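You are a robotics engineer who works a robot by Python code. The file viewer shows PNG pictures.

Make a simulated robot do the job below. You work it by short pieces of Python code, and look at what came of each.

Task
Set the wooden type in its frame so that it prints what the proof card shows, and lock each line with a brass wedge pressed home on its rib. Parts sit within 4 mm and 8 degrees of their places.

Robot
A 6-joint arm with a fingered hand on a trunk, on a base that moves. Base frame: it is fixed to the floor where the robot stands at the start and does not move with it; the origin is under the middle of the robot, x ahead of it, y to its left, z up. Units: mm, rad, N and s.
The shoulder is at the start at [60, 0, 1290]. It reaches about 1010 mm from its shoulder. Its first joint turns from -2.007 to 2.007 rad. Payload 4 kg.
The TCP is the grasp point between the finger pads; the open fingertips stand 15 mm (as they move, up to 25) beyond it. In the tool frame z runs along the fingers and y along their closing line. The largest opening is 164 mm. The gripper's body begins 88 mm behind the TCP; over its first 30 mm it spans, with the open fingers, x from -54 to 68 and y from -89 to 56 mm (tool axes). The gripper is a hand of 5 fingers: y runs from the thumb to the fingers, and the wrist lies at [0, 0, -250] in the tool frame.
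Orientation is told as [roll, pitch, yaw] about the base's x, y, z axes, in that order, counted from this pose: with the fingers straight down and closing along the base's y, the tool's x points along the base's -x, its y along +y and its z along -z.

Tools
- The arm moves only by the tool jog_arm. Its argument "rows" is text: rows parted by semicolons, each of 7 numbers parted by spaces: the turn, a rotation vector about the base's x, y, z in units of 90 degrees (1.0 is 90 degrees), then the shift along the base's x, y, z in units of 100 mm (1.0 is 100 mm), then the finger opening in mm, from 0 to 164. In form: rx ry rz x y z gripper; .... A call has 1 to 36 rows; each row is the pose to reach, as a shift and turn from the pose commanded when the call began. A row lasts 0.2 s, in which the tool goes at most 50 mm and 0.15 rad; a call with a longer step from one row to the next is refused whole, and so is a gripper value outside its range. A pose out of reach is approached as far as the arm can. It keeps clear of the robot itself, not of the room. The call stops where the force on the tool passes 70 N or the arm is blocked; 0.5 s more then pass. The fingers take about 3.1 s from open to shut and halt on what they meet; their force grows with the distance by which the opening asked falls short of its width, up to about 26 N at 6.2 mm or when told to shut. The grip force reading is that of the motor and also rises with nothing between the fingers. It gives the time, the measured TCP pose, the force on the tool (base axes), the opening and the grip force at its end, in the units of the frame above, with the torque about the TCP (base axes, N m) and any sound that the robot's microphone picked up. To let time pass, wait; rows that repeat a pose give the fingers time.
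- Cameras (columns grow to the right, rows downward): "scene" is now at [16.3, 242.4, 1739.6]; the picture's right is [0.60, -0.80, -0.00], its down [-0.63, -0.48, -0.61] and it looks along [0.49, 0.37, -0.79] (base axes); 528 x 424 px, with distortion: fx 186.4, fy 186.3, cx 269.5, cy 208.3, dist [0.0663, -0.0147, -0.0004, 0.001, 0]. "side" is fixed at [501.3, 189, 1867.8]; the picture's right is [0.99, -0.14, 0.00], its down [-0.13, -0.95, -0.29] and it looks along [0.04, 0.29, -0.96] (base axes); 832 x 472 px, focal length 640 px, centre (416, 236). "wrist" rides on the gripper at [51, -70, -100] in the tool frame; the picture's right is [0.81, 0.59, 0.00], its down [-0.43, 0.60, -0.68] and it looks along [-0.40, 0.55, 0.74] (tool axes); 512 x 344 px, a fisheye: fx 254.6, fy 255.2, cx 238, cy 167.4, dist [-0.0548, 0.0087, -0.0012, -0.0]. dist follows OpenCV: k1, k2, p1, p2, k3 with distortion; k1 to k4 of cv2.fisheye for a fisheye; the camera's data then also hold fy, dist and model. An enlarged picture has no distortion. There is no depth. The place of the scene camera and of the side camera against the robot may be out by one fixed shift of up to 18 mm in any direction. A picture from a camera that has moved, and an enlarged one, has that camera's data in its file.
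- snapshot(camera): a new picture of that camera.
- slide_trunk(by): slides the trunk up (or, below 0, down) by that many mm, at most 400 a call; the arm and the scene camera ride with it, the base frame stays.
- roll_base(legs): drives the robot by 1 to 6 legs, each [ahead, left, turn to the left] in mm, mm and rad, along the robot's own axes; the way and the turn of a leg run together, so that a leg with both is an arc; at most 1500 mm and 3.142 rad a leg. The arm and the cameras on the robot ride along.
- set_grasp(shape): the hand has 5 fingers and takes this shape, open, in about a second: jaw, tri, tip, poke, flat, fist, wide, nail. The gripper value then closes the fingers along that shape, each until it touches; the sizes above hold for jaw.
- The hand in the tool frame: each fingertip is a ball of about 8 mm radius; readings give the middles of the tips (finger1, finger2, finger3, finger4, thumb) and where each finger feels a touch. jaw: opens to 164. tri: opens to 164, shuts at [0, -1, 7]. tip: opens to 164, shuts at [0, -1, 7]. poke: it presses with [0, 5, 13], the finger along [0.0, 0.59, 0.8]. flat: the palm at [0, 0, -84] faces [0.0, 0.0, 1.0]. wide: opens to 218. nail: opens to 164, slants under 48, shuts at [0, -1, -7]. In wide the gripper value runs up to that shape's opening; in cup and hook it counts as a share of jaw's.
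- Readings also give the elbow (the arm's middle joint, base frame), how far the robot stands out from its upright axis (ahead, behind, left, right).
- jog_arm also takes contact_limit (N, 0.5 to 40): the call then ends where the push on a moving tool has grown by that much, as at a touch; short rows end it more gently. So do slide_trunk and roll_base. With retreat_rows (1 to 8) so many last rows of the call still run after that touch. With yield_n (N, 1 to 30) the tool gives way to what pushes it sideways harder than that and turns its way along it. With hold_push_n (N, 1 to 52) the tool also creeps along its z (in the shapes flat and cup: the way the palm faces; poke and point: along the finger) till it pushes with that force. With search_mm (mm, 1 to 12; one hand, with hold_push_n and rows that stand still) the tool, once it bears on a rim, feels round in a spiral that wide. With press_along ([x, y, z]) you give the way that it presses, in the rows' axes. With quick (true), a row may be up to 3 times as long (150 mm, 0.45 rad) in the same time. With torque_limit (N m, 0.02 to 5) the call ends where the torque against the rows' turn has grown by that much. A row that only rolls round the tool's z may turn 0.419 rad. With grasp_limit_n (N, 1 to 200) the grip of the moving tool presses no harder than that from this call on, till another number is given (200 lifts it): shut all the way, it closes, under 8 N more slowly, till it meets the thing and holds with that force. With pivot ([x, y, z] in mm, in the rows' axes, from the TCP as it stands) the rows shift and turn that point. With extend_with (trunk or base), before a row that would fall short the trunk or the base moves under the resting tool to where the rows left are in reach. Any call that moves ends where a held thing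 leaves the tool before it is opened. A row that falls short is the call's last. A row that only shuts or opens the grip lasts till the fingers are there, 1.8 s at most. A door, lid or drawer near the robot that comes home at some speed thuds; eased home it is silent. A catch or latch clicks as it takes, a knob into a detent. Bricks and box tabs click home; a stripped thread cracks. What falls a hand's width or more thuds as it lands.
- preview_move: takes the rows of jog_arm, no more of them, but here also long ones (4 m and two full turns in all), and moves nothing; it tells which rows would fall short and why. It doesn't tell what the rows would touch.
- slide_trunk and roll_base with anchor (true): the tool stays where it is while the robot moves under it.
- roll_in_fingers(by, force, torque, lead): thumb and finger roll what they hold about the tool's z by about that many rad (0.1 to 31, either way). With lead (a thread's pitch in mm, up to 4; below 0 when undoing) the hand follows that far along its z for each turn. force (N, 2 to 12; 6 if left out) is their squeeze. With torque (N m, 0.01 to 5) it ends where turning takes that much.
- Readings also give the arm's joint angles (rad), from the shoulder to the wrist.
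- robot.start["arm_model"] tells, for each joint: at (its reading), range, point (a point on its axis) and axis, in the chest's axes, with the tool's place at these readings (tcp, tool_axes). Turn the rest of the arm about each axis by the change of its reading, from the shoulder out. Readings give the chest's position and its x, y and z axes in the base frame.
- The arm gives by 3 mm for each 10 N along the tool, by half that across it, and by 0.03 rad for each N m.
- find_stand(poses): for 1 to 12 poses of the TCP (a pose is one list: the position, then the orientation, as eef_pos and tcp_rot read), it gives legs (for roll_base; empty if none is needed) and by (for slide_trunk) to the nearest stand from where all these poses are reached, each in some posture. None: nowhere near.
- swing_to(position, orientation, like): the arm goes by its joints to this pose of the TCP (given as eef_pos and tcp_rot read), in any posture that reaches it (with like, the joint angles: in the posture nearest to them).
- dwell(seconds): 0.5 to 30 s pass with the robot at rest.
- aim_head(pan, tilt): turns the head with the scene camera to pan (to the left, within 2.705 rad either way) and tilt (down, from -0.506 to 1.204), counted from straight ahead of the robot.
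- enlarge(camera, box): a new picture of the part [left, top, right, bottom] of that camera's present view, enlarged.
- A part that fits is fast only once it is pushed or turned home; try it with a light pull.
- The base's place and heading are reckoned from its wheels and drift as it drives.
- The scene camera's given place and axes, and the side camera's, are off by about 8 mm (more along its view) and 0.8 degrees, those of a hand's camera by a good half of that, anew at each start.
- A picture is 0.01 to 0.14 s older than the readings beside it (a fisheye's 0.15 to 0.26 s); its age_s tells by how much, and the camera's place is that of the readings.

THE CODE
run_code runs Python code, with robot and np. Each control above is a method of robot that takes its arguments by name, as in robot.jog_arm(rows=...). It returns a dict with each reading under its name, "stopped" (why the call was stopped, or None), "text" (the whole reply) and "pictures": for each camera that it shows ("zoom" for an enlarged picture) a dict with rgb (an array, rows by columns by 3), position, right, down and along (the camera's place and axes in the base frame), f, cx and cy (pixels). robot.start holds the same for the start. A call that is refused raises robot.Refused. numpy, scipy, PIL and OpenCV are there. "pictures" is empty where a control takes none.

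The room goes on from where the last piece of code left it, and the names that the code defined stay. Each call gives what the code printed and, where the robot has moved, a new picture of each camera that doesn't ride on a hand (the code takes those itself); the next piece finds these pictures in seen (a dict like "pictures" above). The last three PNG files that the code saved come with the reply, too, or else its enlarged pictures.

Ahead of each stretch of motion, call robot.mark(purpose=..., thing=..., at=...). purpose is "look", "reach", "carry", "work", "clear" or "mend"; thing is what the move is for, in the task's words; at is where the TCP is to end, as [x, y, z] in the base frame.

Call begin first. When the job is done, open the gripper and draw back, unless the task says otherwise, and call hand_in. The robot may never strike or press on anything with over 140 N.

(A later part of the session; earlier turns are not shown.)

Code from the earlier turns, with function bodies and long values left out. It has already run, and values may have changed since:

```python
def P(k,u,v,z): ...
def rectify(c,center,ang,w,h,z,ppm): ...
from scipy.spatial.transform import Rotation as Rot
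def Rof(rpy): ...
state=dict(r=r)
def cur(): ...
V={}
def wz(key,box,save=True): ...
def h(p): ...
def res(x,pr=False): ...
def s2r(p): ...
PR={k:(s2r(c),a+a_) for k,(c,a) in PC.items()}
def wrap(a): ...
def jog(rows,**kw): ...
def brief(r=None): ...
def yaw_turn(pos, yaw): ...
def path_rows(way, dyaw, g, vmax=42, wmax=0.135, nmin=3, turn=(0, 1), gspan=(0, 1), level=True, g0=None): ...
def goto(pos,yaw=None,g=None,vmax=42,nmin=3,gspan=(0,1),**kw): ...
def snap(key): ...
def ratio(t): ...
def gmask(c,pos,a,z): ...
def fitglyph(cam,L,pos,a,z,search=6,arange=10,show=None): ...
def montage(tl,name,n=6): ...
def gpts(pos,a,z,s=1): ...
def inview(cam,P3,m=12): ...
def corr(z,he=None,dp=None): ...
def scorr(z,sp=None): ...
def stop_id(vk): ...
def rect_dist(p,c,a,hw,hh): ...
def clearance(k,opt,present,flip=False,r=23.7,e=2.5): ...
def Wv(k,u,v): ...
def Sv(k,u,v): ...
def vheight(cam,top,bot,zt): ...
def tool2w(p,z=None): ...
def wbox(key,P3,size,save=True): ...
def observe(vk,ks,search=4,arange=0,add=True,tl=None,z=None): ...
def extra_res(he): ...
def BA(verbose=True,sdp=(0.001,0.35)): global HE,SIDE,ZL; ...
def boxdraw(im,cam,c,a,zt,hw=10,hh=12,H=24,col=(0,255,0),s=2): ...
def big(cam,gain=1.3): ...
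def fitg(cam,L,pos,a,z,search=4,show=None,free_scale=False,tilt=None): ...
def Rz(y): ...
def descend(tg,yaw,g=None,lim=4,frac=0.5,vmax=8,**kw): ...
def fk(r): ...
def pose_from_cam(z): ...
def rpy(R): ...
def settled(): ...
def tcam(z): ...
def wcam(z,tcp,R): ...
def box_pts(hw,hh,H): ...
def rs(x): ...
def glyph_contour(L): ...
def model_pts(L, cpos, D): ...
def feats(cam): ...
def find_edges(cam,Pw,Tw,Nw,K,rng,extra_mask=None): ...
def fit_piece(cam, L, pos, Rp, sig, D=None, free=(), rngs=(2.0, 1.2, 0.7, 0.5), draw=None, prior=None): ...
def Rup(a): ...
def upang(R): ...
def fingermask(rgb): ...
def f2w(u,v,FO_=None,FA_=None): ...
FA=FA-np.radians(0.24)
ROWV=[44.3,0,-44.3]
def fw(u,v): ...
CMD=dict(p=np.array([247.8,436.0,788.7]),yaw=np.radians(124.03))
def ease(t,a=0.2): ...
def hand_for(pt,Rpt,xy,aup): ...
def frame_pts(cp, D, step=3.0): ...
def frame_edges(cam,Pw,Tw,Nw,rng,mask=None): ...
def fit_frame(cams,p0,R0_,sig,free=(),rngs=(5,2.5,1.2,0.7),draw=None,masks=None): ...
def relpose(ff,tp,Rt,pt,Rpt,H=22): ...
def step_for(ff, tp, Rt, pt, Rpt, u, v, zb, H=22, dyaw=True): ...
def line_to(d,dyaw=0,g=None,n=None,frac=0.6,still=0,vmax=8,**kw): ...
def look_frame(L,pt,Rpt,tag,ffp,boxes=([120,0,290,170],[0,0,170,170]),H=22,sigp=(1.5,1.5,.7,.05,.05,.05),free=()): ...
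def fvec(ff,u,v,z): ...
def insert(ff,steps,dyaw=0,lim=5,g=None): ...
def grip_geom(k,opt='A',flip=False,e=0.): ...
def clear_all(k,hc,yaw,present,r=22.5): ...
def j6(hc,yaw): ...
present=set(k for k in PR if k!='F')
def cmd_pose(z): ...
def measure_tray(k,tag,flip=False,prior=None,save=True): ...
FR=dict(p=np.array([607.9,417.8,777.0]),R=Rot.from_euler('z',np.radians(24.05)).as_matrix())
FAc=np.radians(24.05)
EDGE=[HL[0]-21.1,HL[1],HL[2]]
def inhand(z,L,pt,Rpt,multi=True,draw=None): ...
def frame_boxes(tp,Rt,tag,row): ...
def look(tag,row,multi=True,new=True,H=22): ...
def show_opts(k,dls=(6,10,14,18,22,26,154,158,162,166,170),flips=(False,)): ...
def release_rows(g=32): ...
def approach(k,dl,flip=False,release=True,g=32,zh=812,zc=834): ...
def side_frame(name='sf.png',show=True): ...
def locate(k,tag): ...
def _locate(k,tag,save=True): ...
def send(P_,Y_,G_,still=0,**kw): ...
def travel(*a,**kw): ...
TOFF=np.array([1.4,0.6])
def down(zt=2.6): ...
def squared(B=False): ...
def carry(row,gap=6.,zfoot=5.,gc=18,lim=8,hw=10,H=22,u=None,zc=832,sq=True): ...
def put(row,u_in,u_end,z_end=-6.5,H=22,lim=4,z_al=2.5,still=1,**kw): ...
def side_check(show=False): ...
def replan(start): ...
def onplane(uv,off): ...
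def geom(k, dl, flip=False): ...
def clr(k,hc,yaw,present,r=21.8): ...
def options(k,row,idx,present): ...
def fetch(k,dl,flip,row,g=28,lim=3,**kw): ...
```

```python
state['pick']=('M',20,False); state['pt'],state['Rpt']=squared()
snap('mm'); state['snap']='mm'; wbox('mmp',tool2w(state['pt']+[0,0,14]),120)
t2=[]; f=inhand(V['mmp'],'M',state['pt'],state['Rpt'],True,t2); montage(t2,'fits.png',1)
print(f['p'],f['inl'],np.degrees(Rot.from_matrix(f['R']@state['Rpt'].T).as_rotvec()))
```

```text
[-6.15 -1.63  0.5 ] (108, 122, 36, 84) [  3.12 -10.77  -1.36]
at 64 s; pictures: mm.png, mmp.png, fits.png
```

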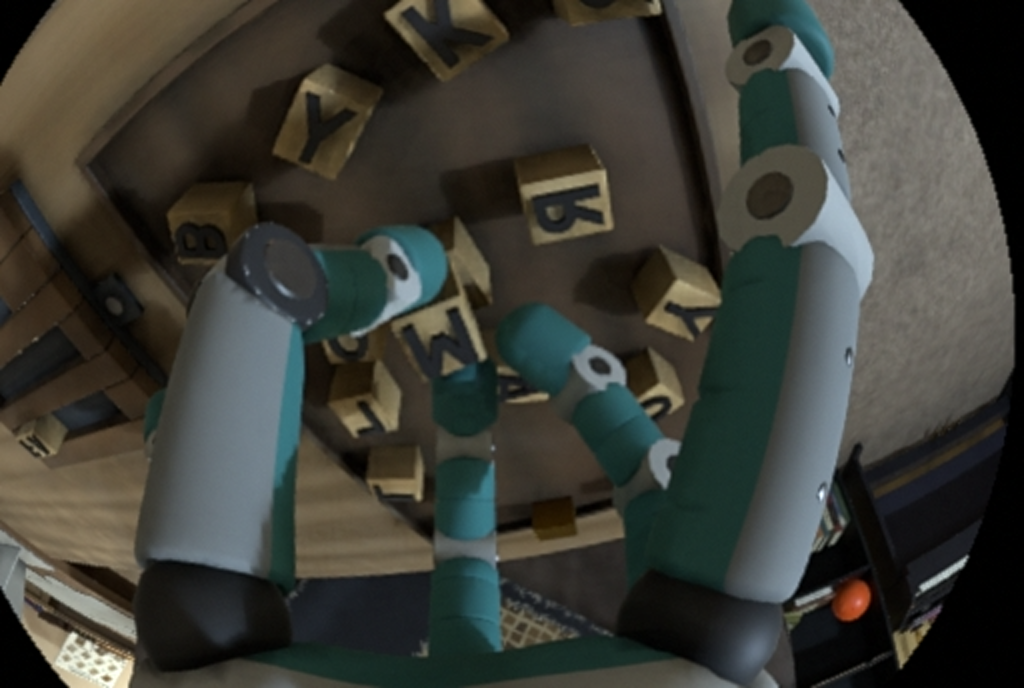

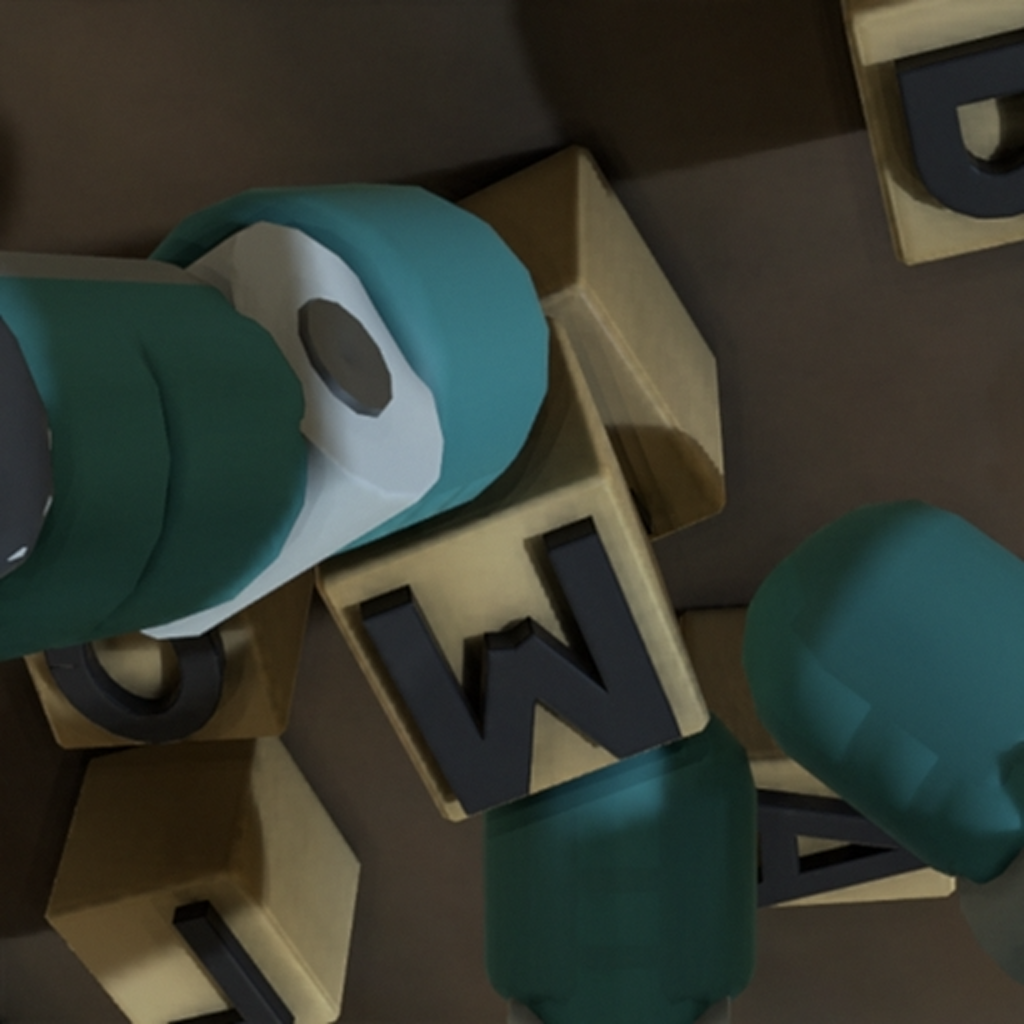

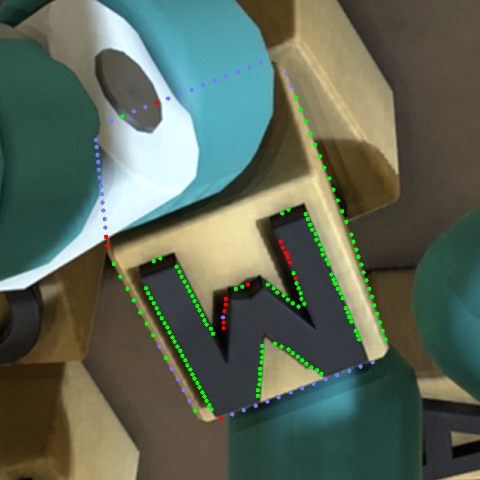

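```python
state['pt'],state['Rpt']=f['p'],f['R']; EDGE[0]=30.0
_mark=robot.mark
w=FR['p']+FR['R']@[EDGE[0]-10-9.5,ROWV[0],6.5+22]; a0=upang(Rz(0)@f['R']); yaw=FAc+np.pi/2-a0; tg=w-Rz(yaw)@f['p']
robot.mark(purpose='mend',thing='type M back to the top line',at=(tg+fvec(FR,8,0,-12)).tolist())
brief(travel(tg,yaw,830,pre=[(CMD['p'].copy(),18)],lift=(4,12),grasp_limit_n=3))
look('c1',0,multi=False)
```

```text
rows 13 turn 3 J6 -0.77
t 67.7 pos [593.7, 459.1, 808.4] rot [-0.004, 0.0, 0.743] yawdeg 42.57 F [-0.7, 0.6, 0.0] w 23.1 gf 2.9 J6 -0.773 stop None
    mean force: [0.07, 0.23, -0.17] | fingertips: [[102.4, -33.3, -1.8], [9.2, 13.1, 4.4], [-10.9, 16.2, 7.1], [-101.8, -33.2, -2.2], [-0.4, -19.3, 6.1]] | touch: [-, -, [-9.3, 9.9, 6.0], -, [-2.1, -13.3, 5.7]] | joints allow a turn about the tool's z of: [3.665, -2.269]
   frame [610.85 418.81 776.26] 24.13 218 24 sd [0.12 0.06 0.09]
   in hand [-6.02 -1.7   0.08] (111, 122, 28, 84) | top [ 9.89 44.18 30.31] foot [13.71 43.9   8.65] yaw 0.17 tilt [-9.95  0.74]
   touch [[-1.5, 12.1, -5.6], [-1.1, -12.2, -5.7]]
at 68 s; pictures: scene, side, c1.png, fit_c1.png
```

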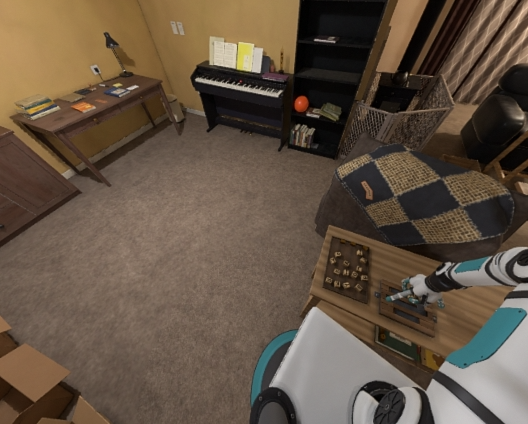

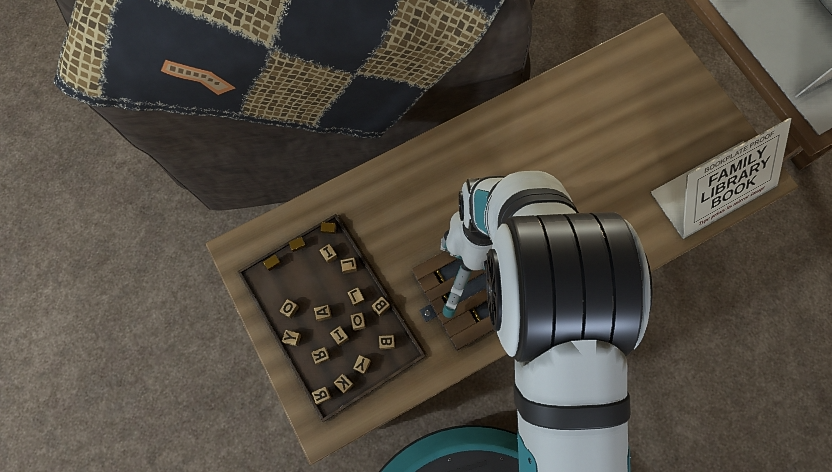

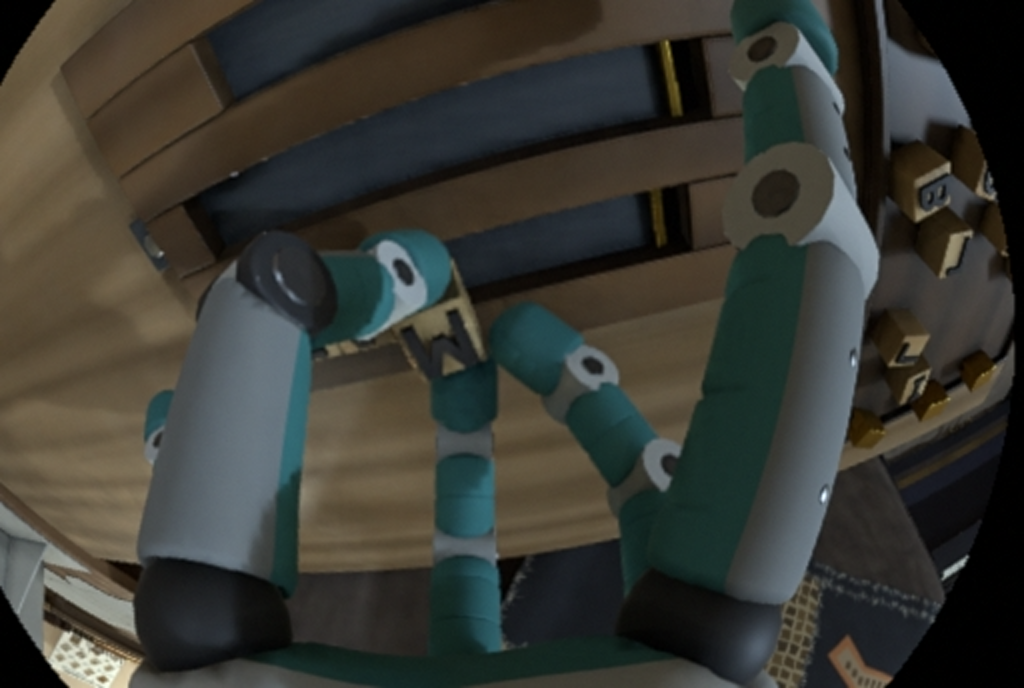

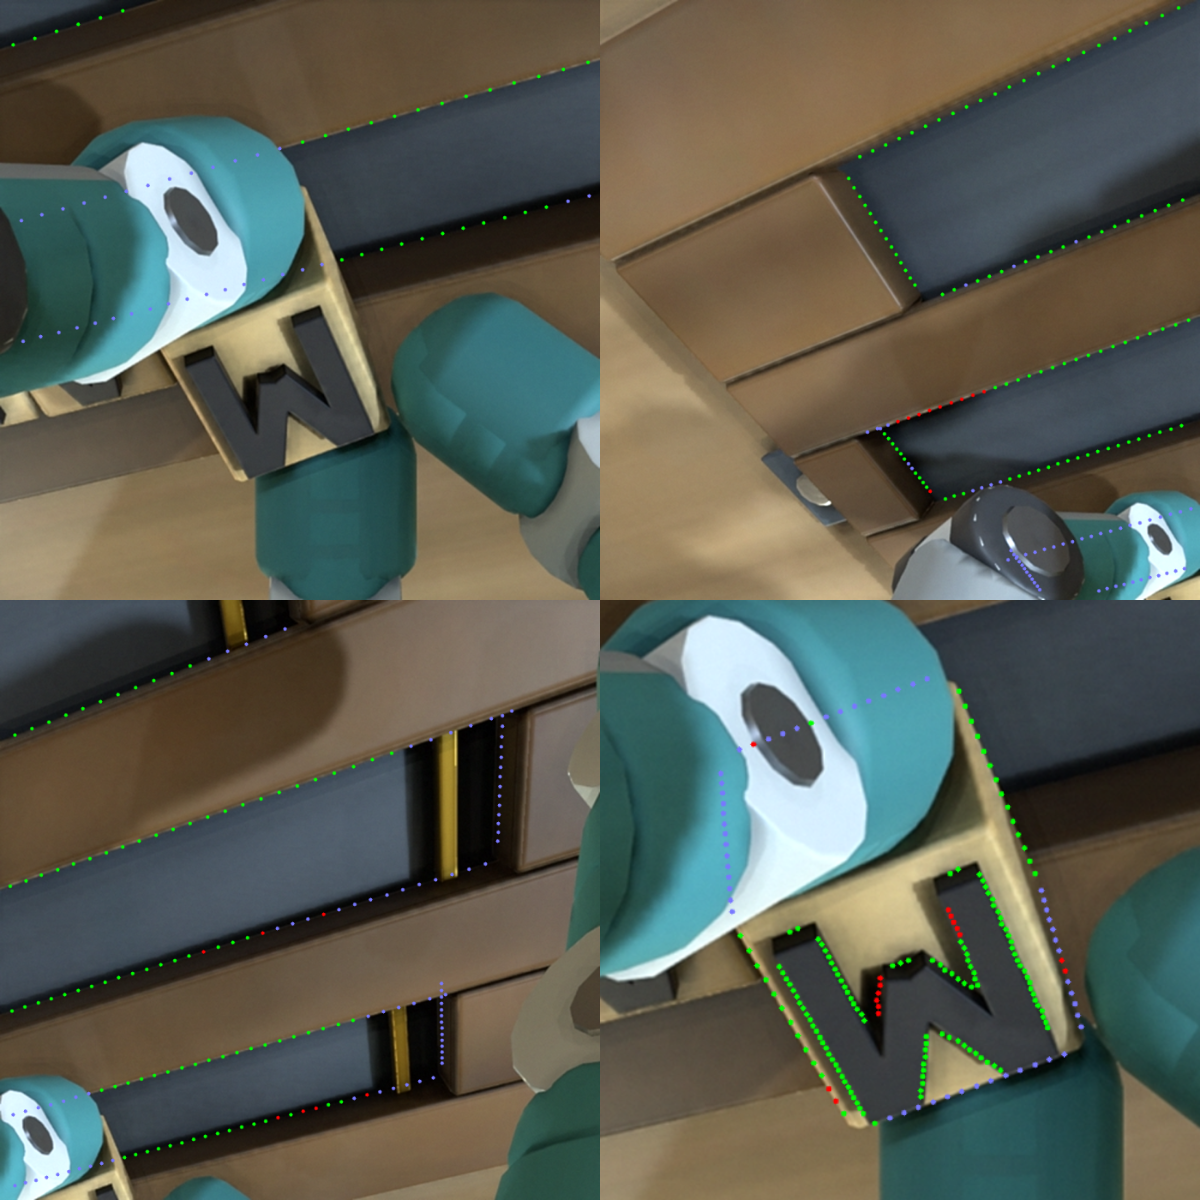

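```python
r=put(0,17.3,22.7,z_end=-5.5,z_al=4.0)
look('c2',0,multi=False)
```

```text
t 69.7 pos [600.0, 461.2, 793.8] rot [-0.003, -0.005, 0.746] yawdeg 42.74 F [-0.2, 0.4, 3.5] w 23.1 gf 2.4 J6 -0.782 stop stopped in row 7: the force on the tool changed by as much as was asked; the commanded pose now lies on the row's line, as far along as the tool got
    fingertips: [[102.4, -33.3, -1.8], [9.2, 13.1, 4.4], [-11.3, 16.2, 5.8], [-101.8, -33.2, -2.2], [-0.4, -19.3, 6.1]] | touch: [-, -, [-10.6, 11.3, 9.8], -, [-0.5, -15.1, 8.6]] | joints allow a turn about the tool's z of: [3.665, -2.094] | stopped in row 7: the force on the tool changed by as much as was asked; the commanded pose now lies on the row's line, as far along as the tool got
   force in frame axes [-0.02  0.44  3.5 ] torque [0.01, -0.02, 0.03]
   frame [612.33 420.18 776.27] 24.07 149 19 sd [0.13 0.09 0.13]
   in hand [-5.82 -1.73 -0.22] (115, 122, 41, 84) | top [15.65 43.91 16.45] foot [19.35 44.32 -5.24] yaw 1.4 tilt [-9.64 -1.09]
   touch [[-1.0, 13.7, -10.2], [-2.6, -14.5, -8.3]]
at 70 s; pictures: scene, side, c2.png, fit_c2.png
```

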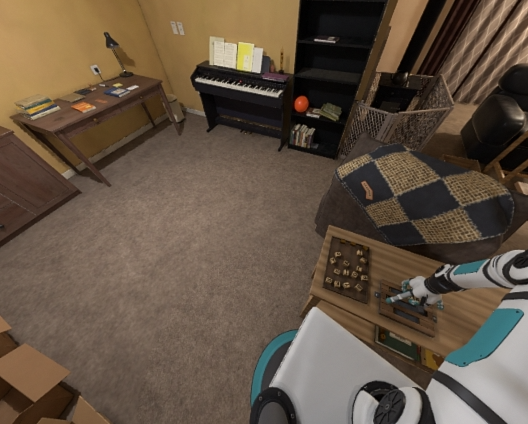

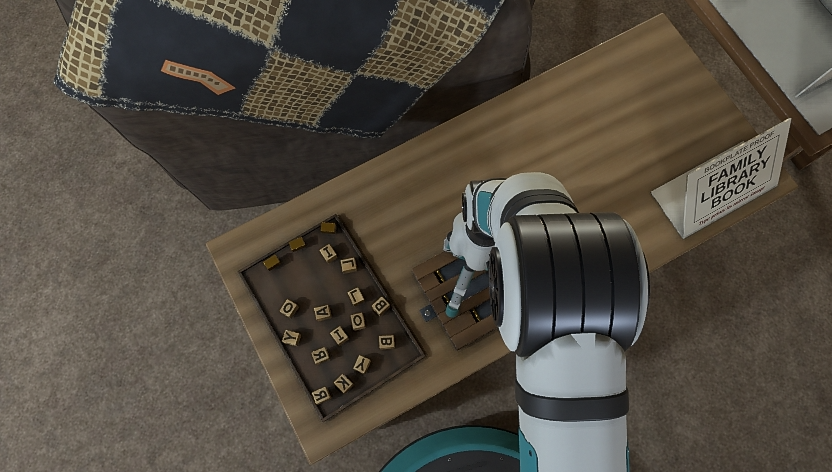

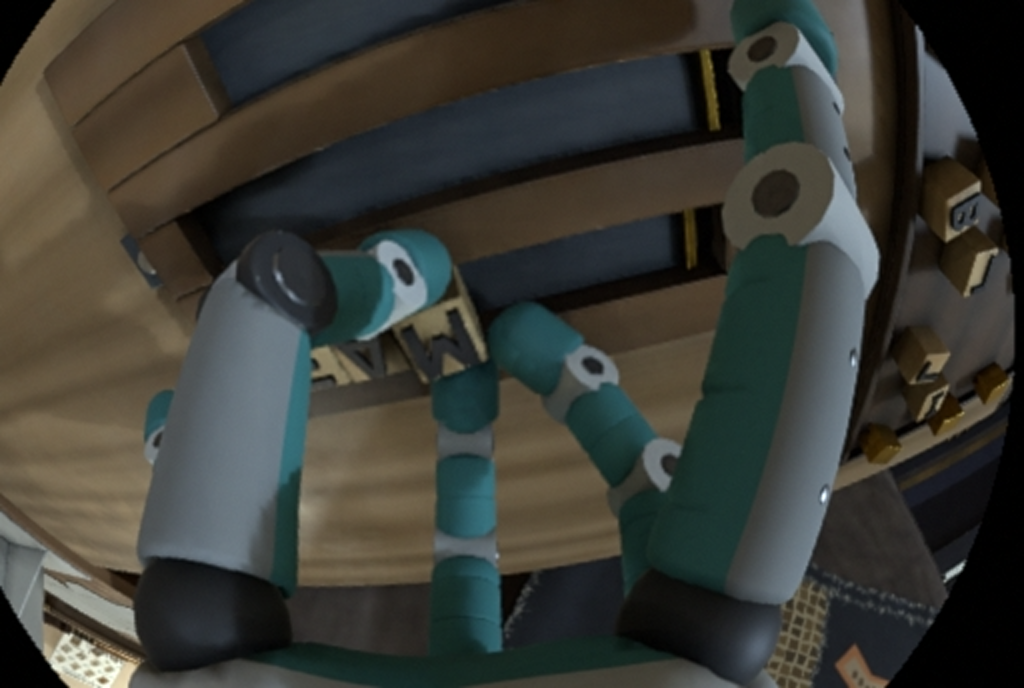

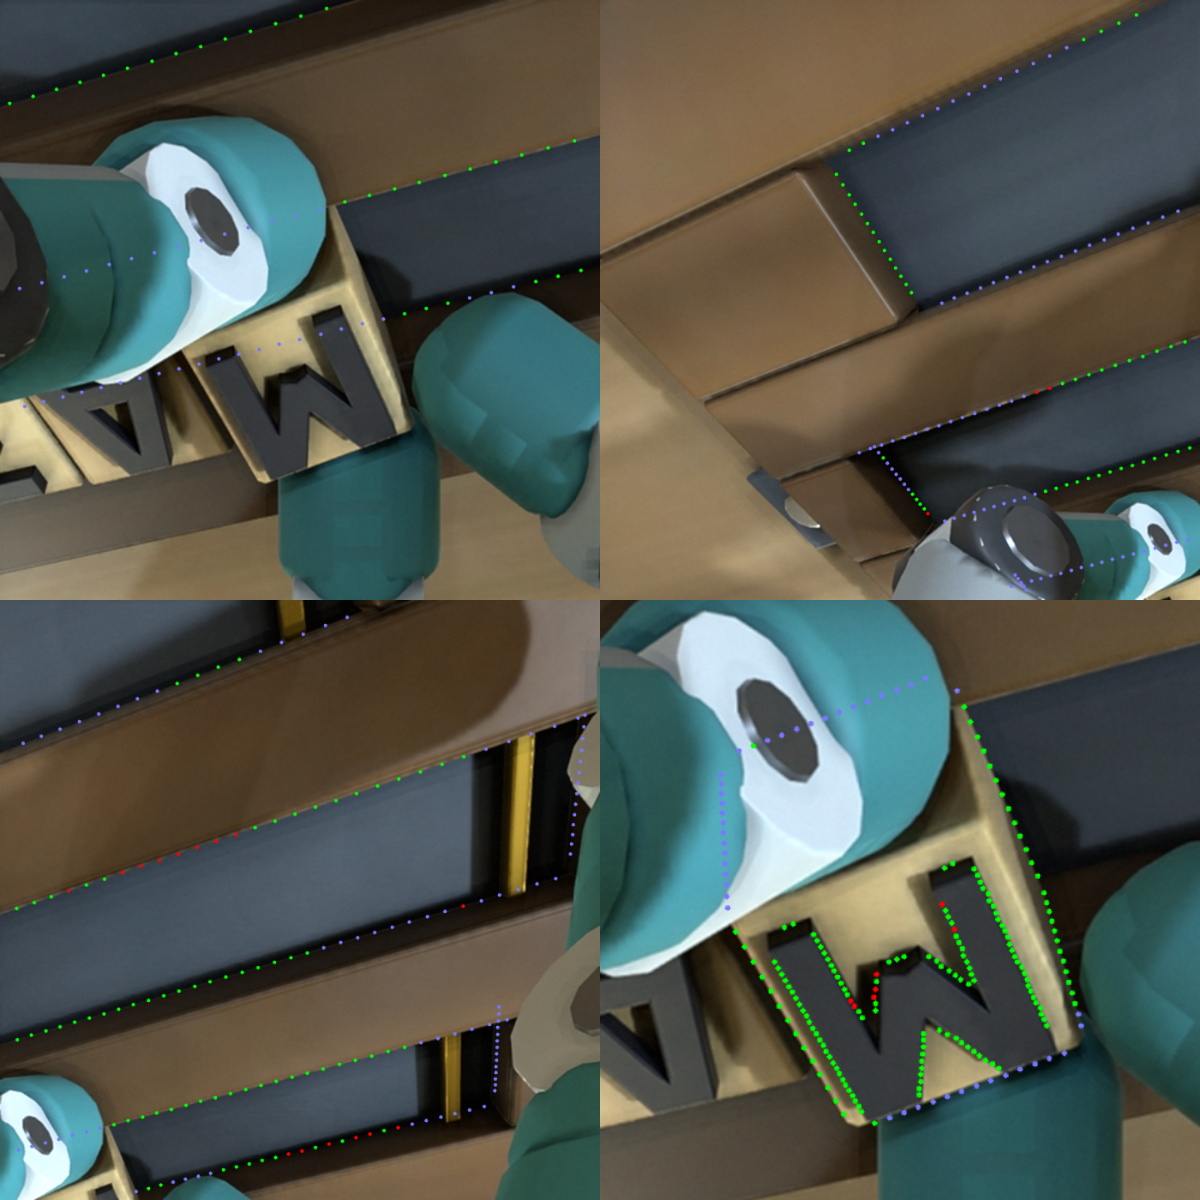

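```python
CMD['p']=CMD['p']-np.array([0.8,0.7,0])
def release(g=33,dv=0.,dz=0.8,du=0.):
    robot.mark(purpose='clear',thing=state.get('held','type'),at=(CMD['p']+[0,0,30]).tolist())
    p=CMD['p']+fvec(FR,du,dv,dz); r=send([p,p],[CMD['yaw']]*2,[g,g]); brief(r)
    tips=np.array(r['fingertips']); return r
state['held']='type M'
release(du=1.0)
look('c3',0,multi=True)
```

```text
t 70.6 pos [600.2, 461.3, 793.3] rot [-0.004, -0.001, 0.742] yawdeg 42.51 F [-0.2, 0.0, 1.4] w 28.8 gf 0.1 J6 -0.782 stop None
    fingertips: [[102.4, -33.3, -1.8], [9.7, 14.7, 5.7], [-12.6, 18.0, 6.3], [-101.8, -33.2, -2.2], [-0.1, -21.6, 5.4]] | touch: [-, -, [-14.8, 12.9, 15.0], -, [1.0, -22.3, 15.3]] | joints allow a turn about the tool's z of: [3.665, -2.094]
   frame [612.27 419.87 777.51] 24.07 154 20 sd [0.12 0.07 0.11]
   in hand [-6.3  -1.8  -0.63] (120, 122, 43, 84) | top [16.3  43.95 16.37] foot [19.36 44.73 -5.4 ] yaw 2.02 tilt [-7.98 -2.02]
   touch [[1.7, 16.0, -16.6], [-3.3, -22.3, -14.9]]
at 71 s; pictures: scene, side, c3.png, fit_c3.png
```

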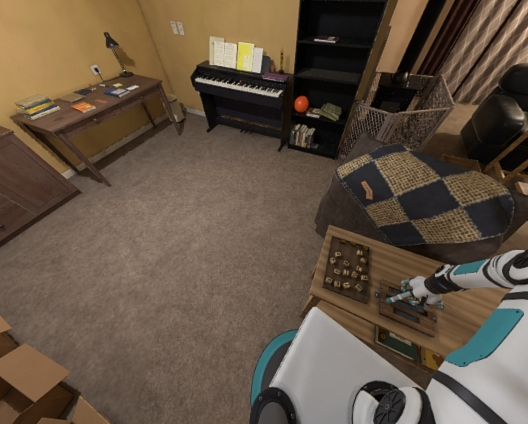

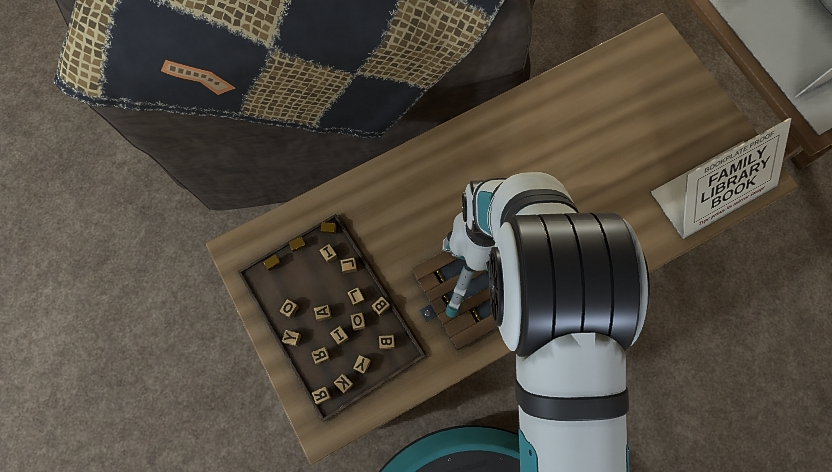

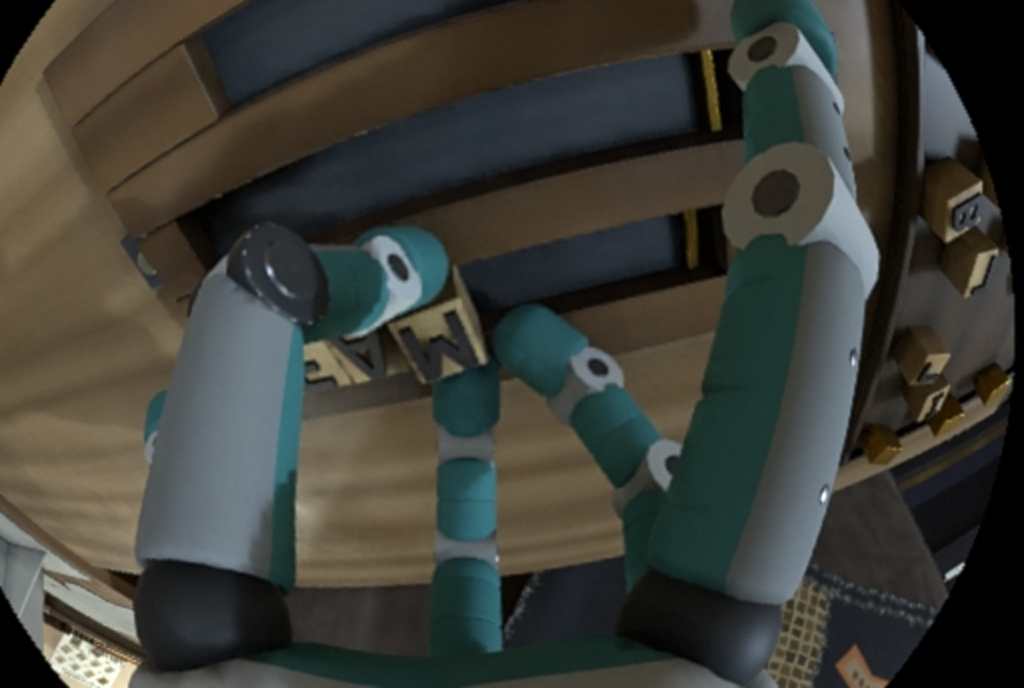

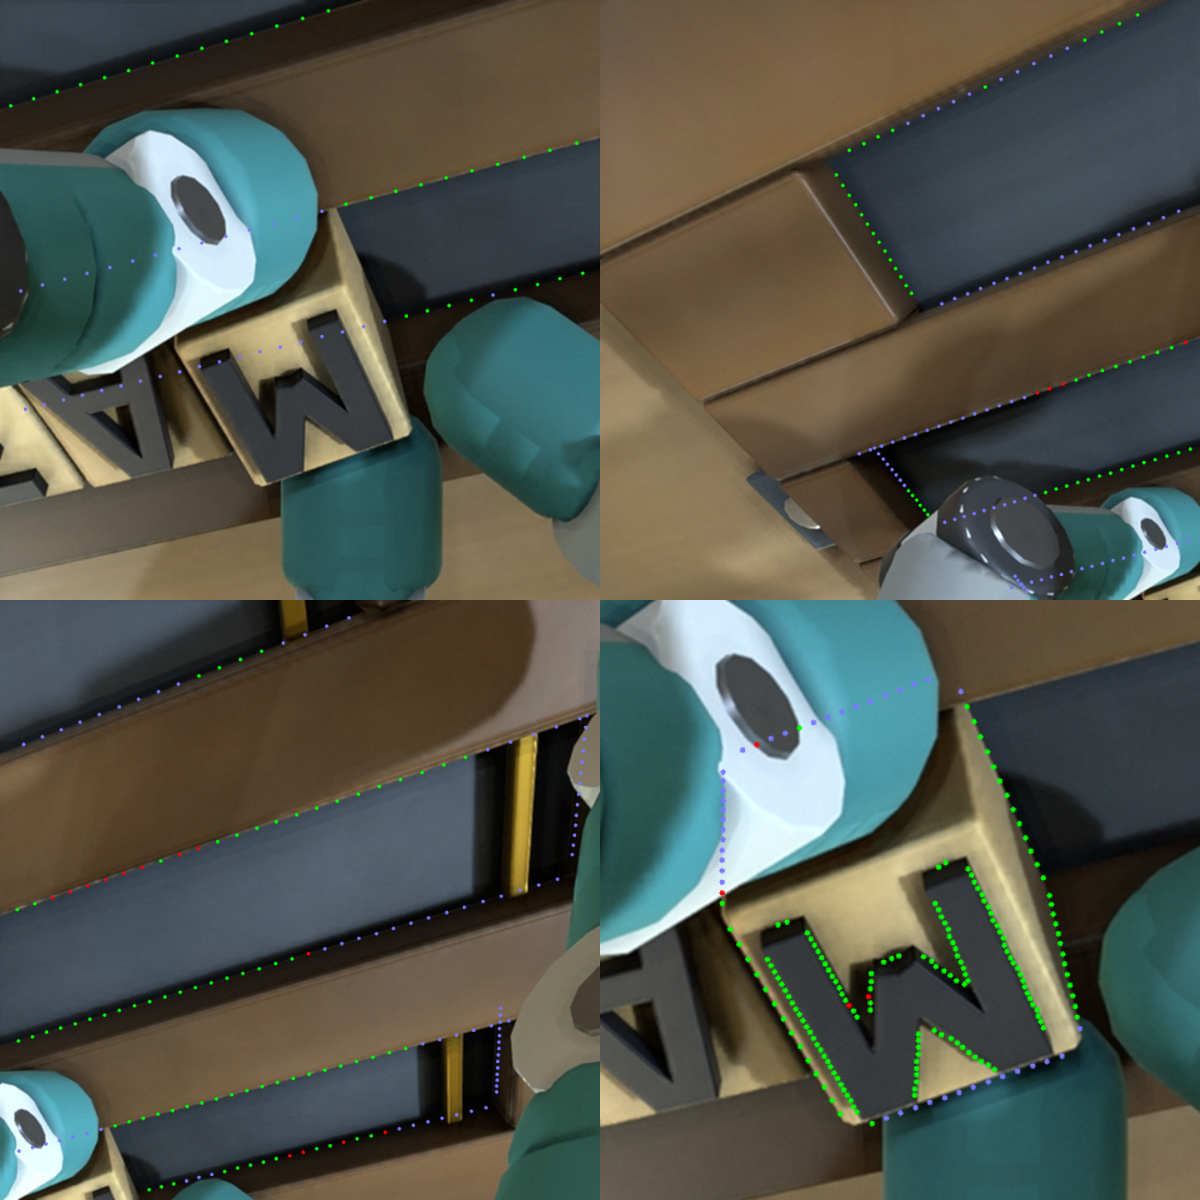

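```python
p=CMD['p'].copy(); r=send([p+[0,0,1.5],p+[0,0,2.5],p+[0,0,4]],[CMD['yaw']]*3,[33]*3,still=1,grasp_limit_n=200); brief(r)
state['pt']=state['pt']+[0,0,6]; state['Rpt']=squared()[1]
look('c3',0,multi=True)
```

```text
t 72.0 pos [601.1, 461.5, 796.9] rot [-0.004, -0.001, 0.742] yawdeg 42.51 F [-0.2, 0.2, 0.3] w 33.8 gf 0.0 J6 -0.784 stop None
    fingertips: [[110.2, -35.2, -7.2], [14.0, 19.6, 5.9], [-13.7, 19.4, 7.5], [-109.6, -35.8, -7.9], [0.6, -25.2, 6.1]] | joints allow a turn about the tool's z of: [3.665, -2.094]
   frame [611.44 419.77 778.25] 24.18 178 15 sd [0.12 0.07 0.1 ]
   in hand [-6.46 -1.89  7.05] (110, 119, 55, 84) | top [17.37 43.6  12.06] foot [17.51 43.61 -9.93] yaw 0.44 tilt [-0.39 -0.03]
at 72 s; pictures: scene, side, c3.png, fit_c3.png
```

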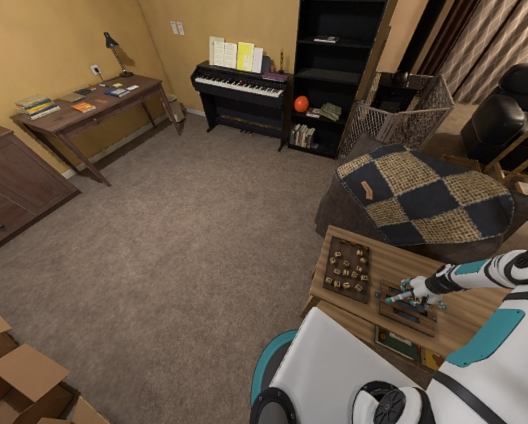

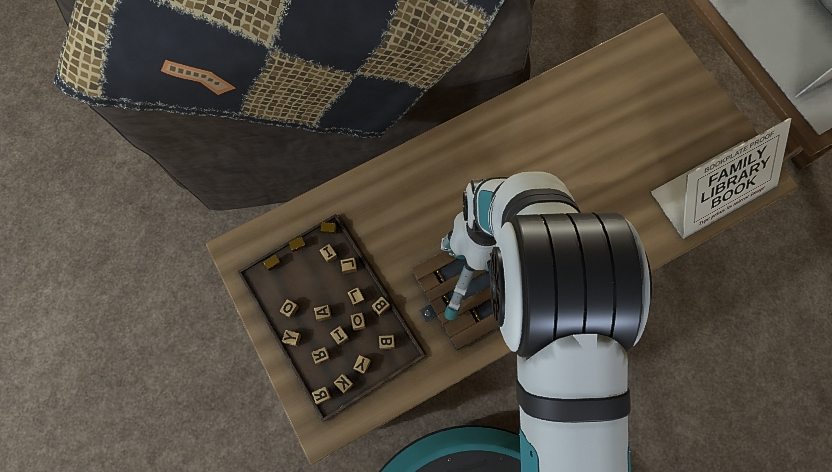

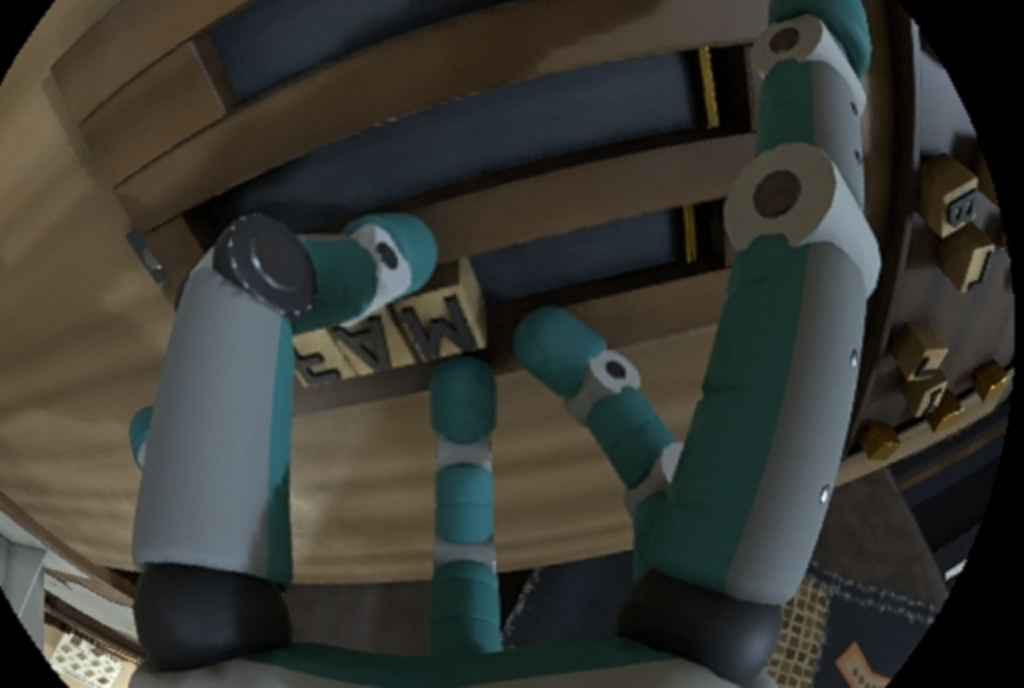

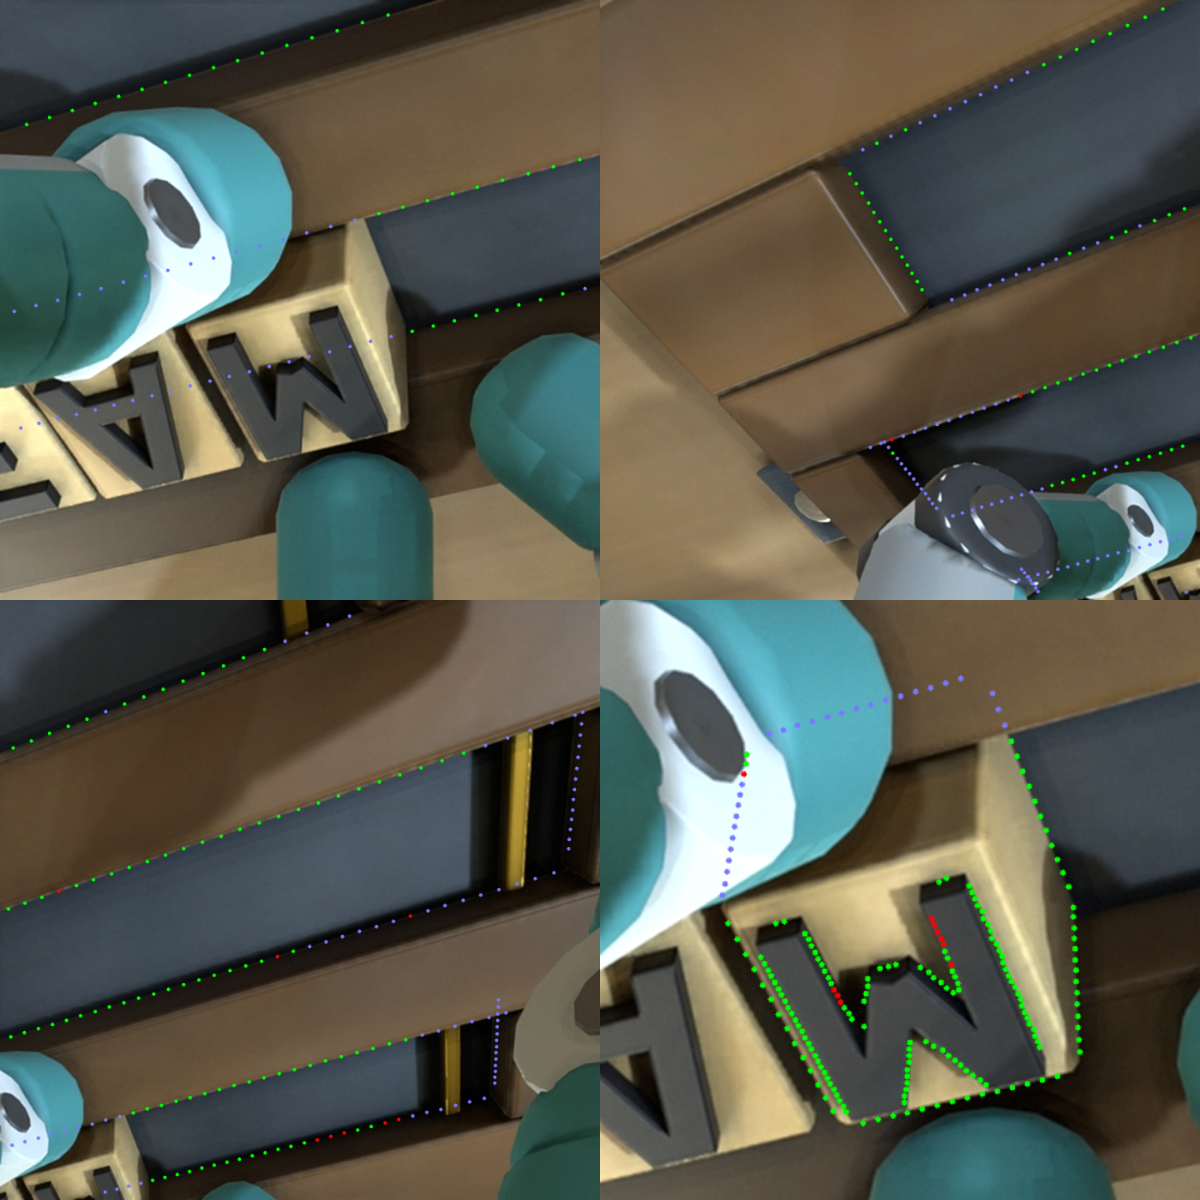

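```python
def update_map():
    bad,out=side_check()
    for k,v in out.items():
        if k[0]!='W' and v[2]>0.88 and (np.linalg.norm(v[0])>0.4 or abs(v[1])>0.015): PR[k]=(PR[k][0]+v[0],PR[k][1]+v[1])
    return {k:v for k,v in bad.items() if (k[0]!='W' and v[2]<=0.88) or (k[0]=='W' and v[2]<0.4)}
def approach(k,dl,flip=False,g=28,zh=812,zc=832,lift=(9,22)):
    hc,yaw=geom(k,dl,flip); hc=hc+TOFF
    robot.mark(purpose='reach',thing=('type '+k[0]) if k[0]!='W' else 'brass wedge',at=[*hc,788.4])
    brief(travel([*hc,zh],yaw,zc,g=g,lift=lift,gspan=(0.05,0.15)))
    state['pick']=(k,dl,flip); state['f']=locate(k,'h'+k)
FR['p']=np.array([611.2,419.4,777.6]); EDGE[0]=7.4
lost=update_map(); print(lost,options('I2',0,3,present)[0])
if not lost: fetch('I2',8,False,0,gap=5.)
```

```text
tray check, off: {'W1': ([-0.3, 0.9], np.float64(0.2), 0.7), 'W3': ([-0.7, 0.5], np.float64(-0.6), 0.67)}
{} (1.3, 'I2', 8, False, (1.6, 'A2'), (1.5, 'B1'), -10)
rows 12 turn -3 J6 -0.17
t 75.5 pos [350.9, 342.5, 811.4] rot [-0.003, -0.004, 0.689] yawdeg 39.48 F [0.0, 0.3, -0.2] w 28.0 gf 0.0 J6 -0.176 stop None
    mean force: [-0.44, -0.16, 0.26] | fingertips: [[108.9, -35.0, -7.5], [13.3, 18.9, 7.6], [-12.7, 17.1, 6.3], [-112.3, -37.2, -10.9], [0.3, -22.1, 7.2]] | joints allow a turn about the tool's z of: [3.142, -2.793]
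     I2 [1.58 1.94 0.83] da 0.0 0.54
     R1 [1.78 1.27 1.87] da 0.2 0.92
     A2 [ 1.41  3.28 -0.17] da 0.6 0.56
     Y2 [1.48 1.5  1.83] da 0.1 0.98
   map [357.77 346.17 786.57] own [357.71 346.16 786.57]
   offset [1.64 1.69 1.17]
t 77.0 pos [351.0, 341.8, 789.3] rot [-0.002, -0.003, 0.691] yawdeg 39.59 F [0.2, -0.7, -0.2] w 28.0 gf 0.1 J6 -0.176 stop None
    fingertips: [[108.9, -35.0, -7.5], [13.3, 18.9, 7.6], [-12.7, 17.1, 6.3], [-112.3, -37.2, -10.9], [0.3, -22.1, 7.2]] | joints allow a turn about the tool's z of: [3.142, -2.793]
   I2 at [358.47 344.91 785.82] d [ 0.73 -1.26] da -1.2 (49, 58, 51, 84)
   in tool [-4.58 -3.19  3.37]
rows 13 turn 5 J6 -0.77
t 80.6 pos [578.1, 452.5, 808.6] rot [-0.005, -0.002, 0.764] yawdeg 43.77 F [0.2, 0.0, -1.5] w 22.0 gf 2.8 J6 -0.763 stop None
    mean force: [0.29, 0.03, -0.07] | fingertips: [[101.0, -33.0, -2.0], [10.0, 13.0, 4.9], [-11.4, 17.5, 7.0], [-102.1, -32.7, -2.1], [-0.2, -18.0, 5.9]] | touch: [-, -, [-8.8, 11.4, 6.6], -, [-2.4, -11.7, 6.5]] | joints allow a turn about the tool's z of: [3.665, -2.269]
   frame [612.41 419.01 777.26] 24.09 194 18 sd [0.13 0.06 0.09]
   in hand [-4.68 -1.83  1.82] (55, 57, 34, 84) | top [-9.46 44.11 27.35] foot [-9.47 43.52  5.36] yaw 4.23 tilt [0.02 1.53]
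   touch [[0.5, 14.0, -4.4], [0.4, -10.0, -4.9]]
at 81 s; pictures: scene, side, fit_gI2.png, c1.png, fit_c1.png
```

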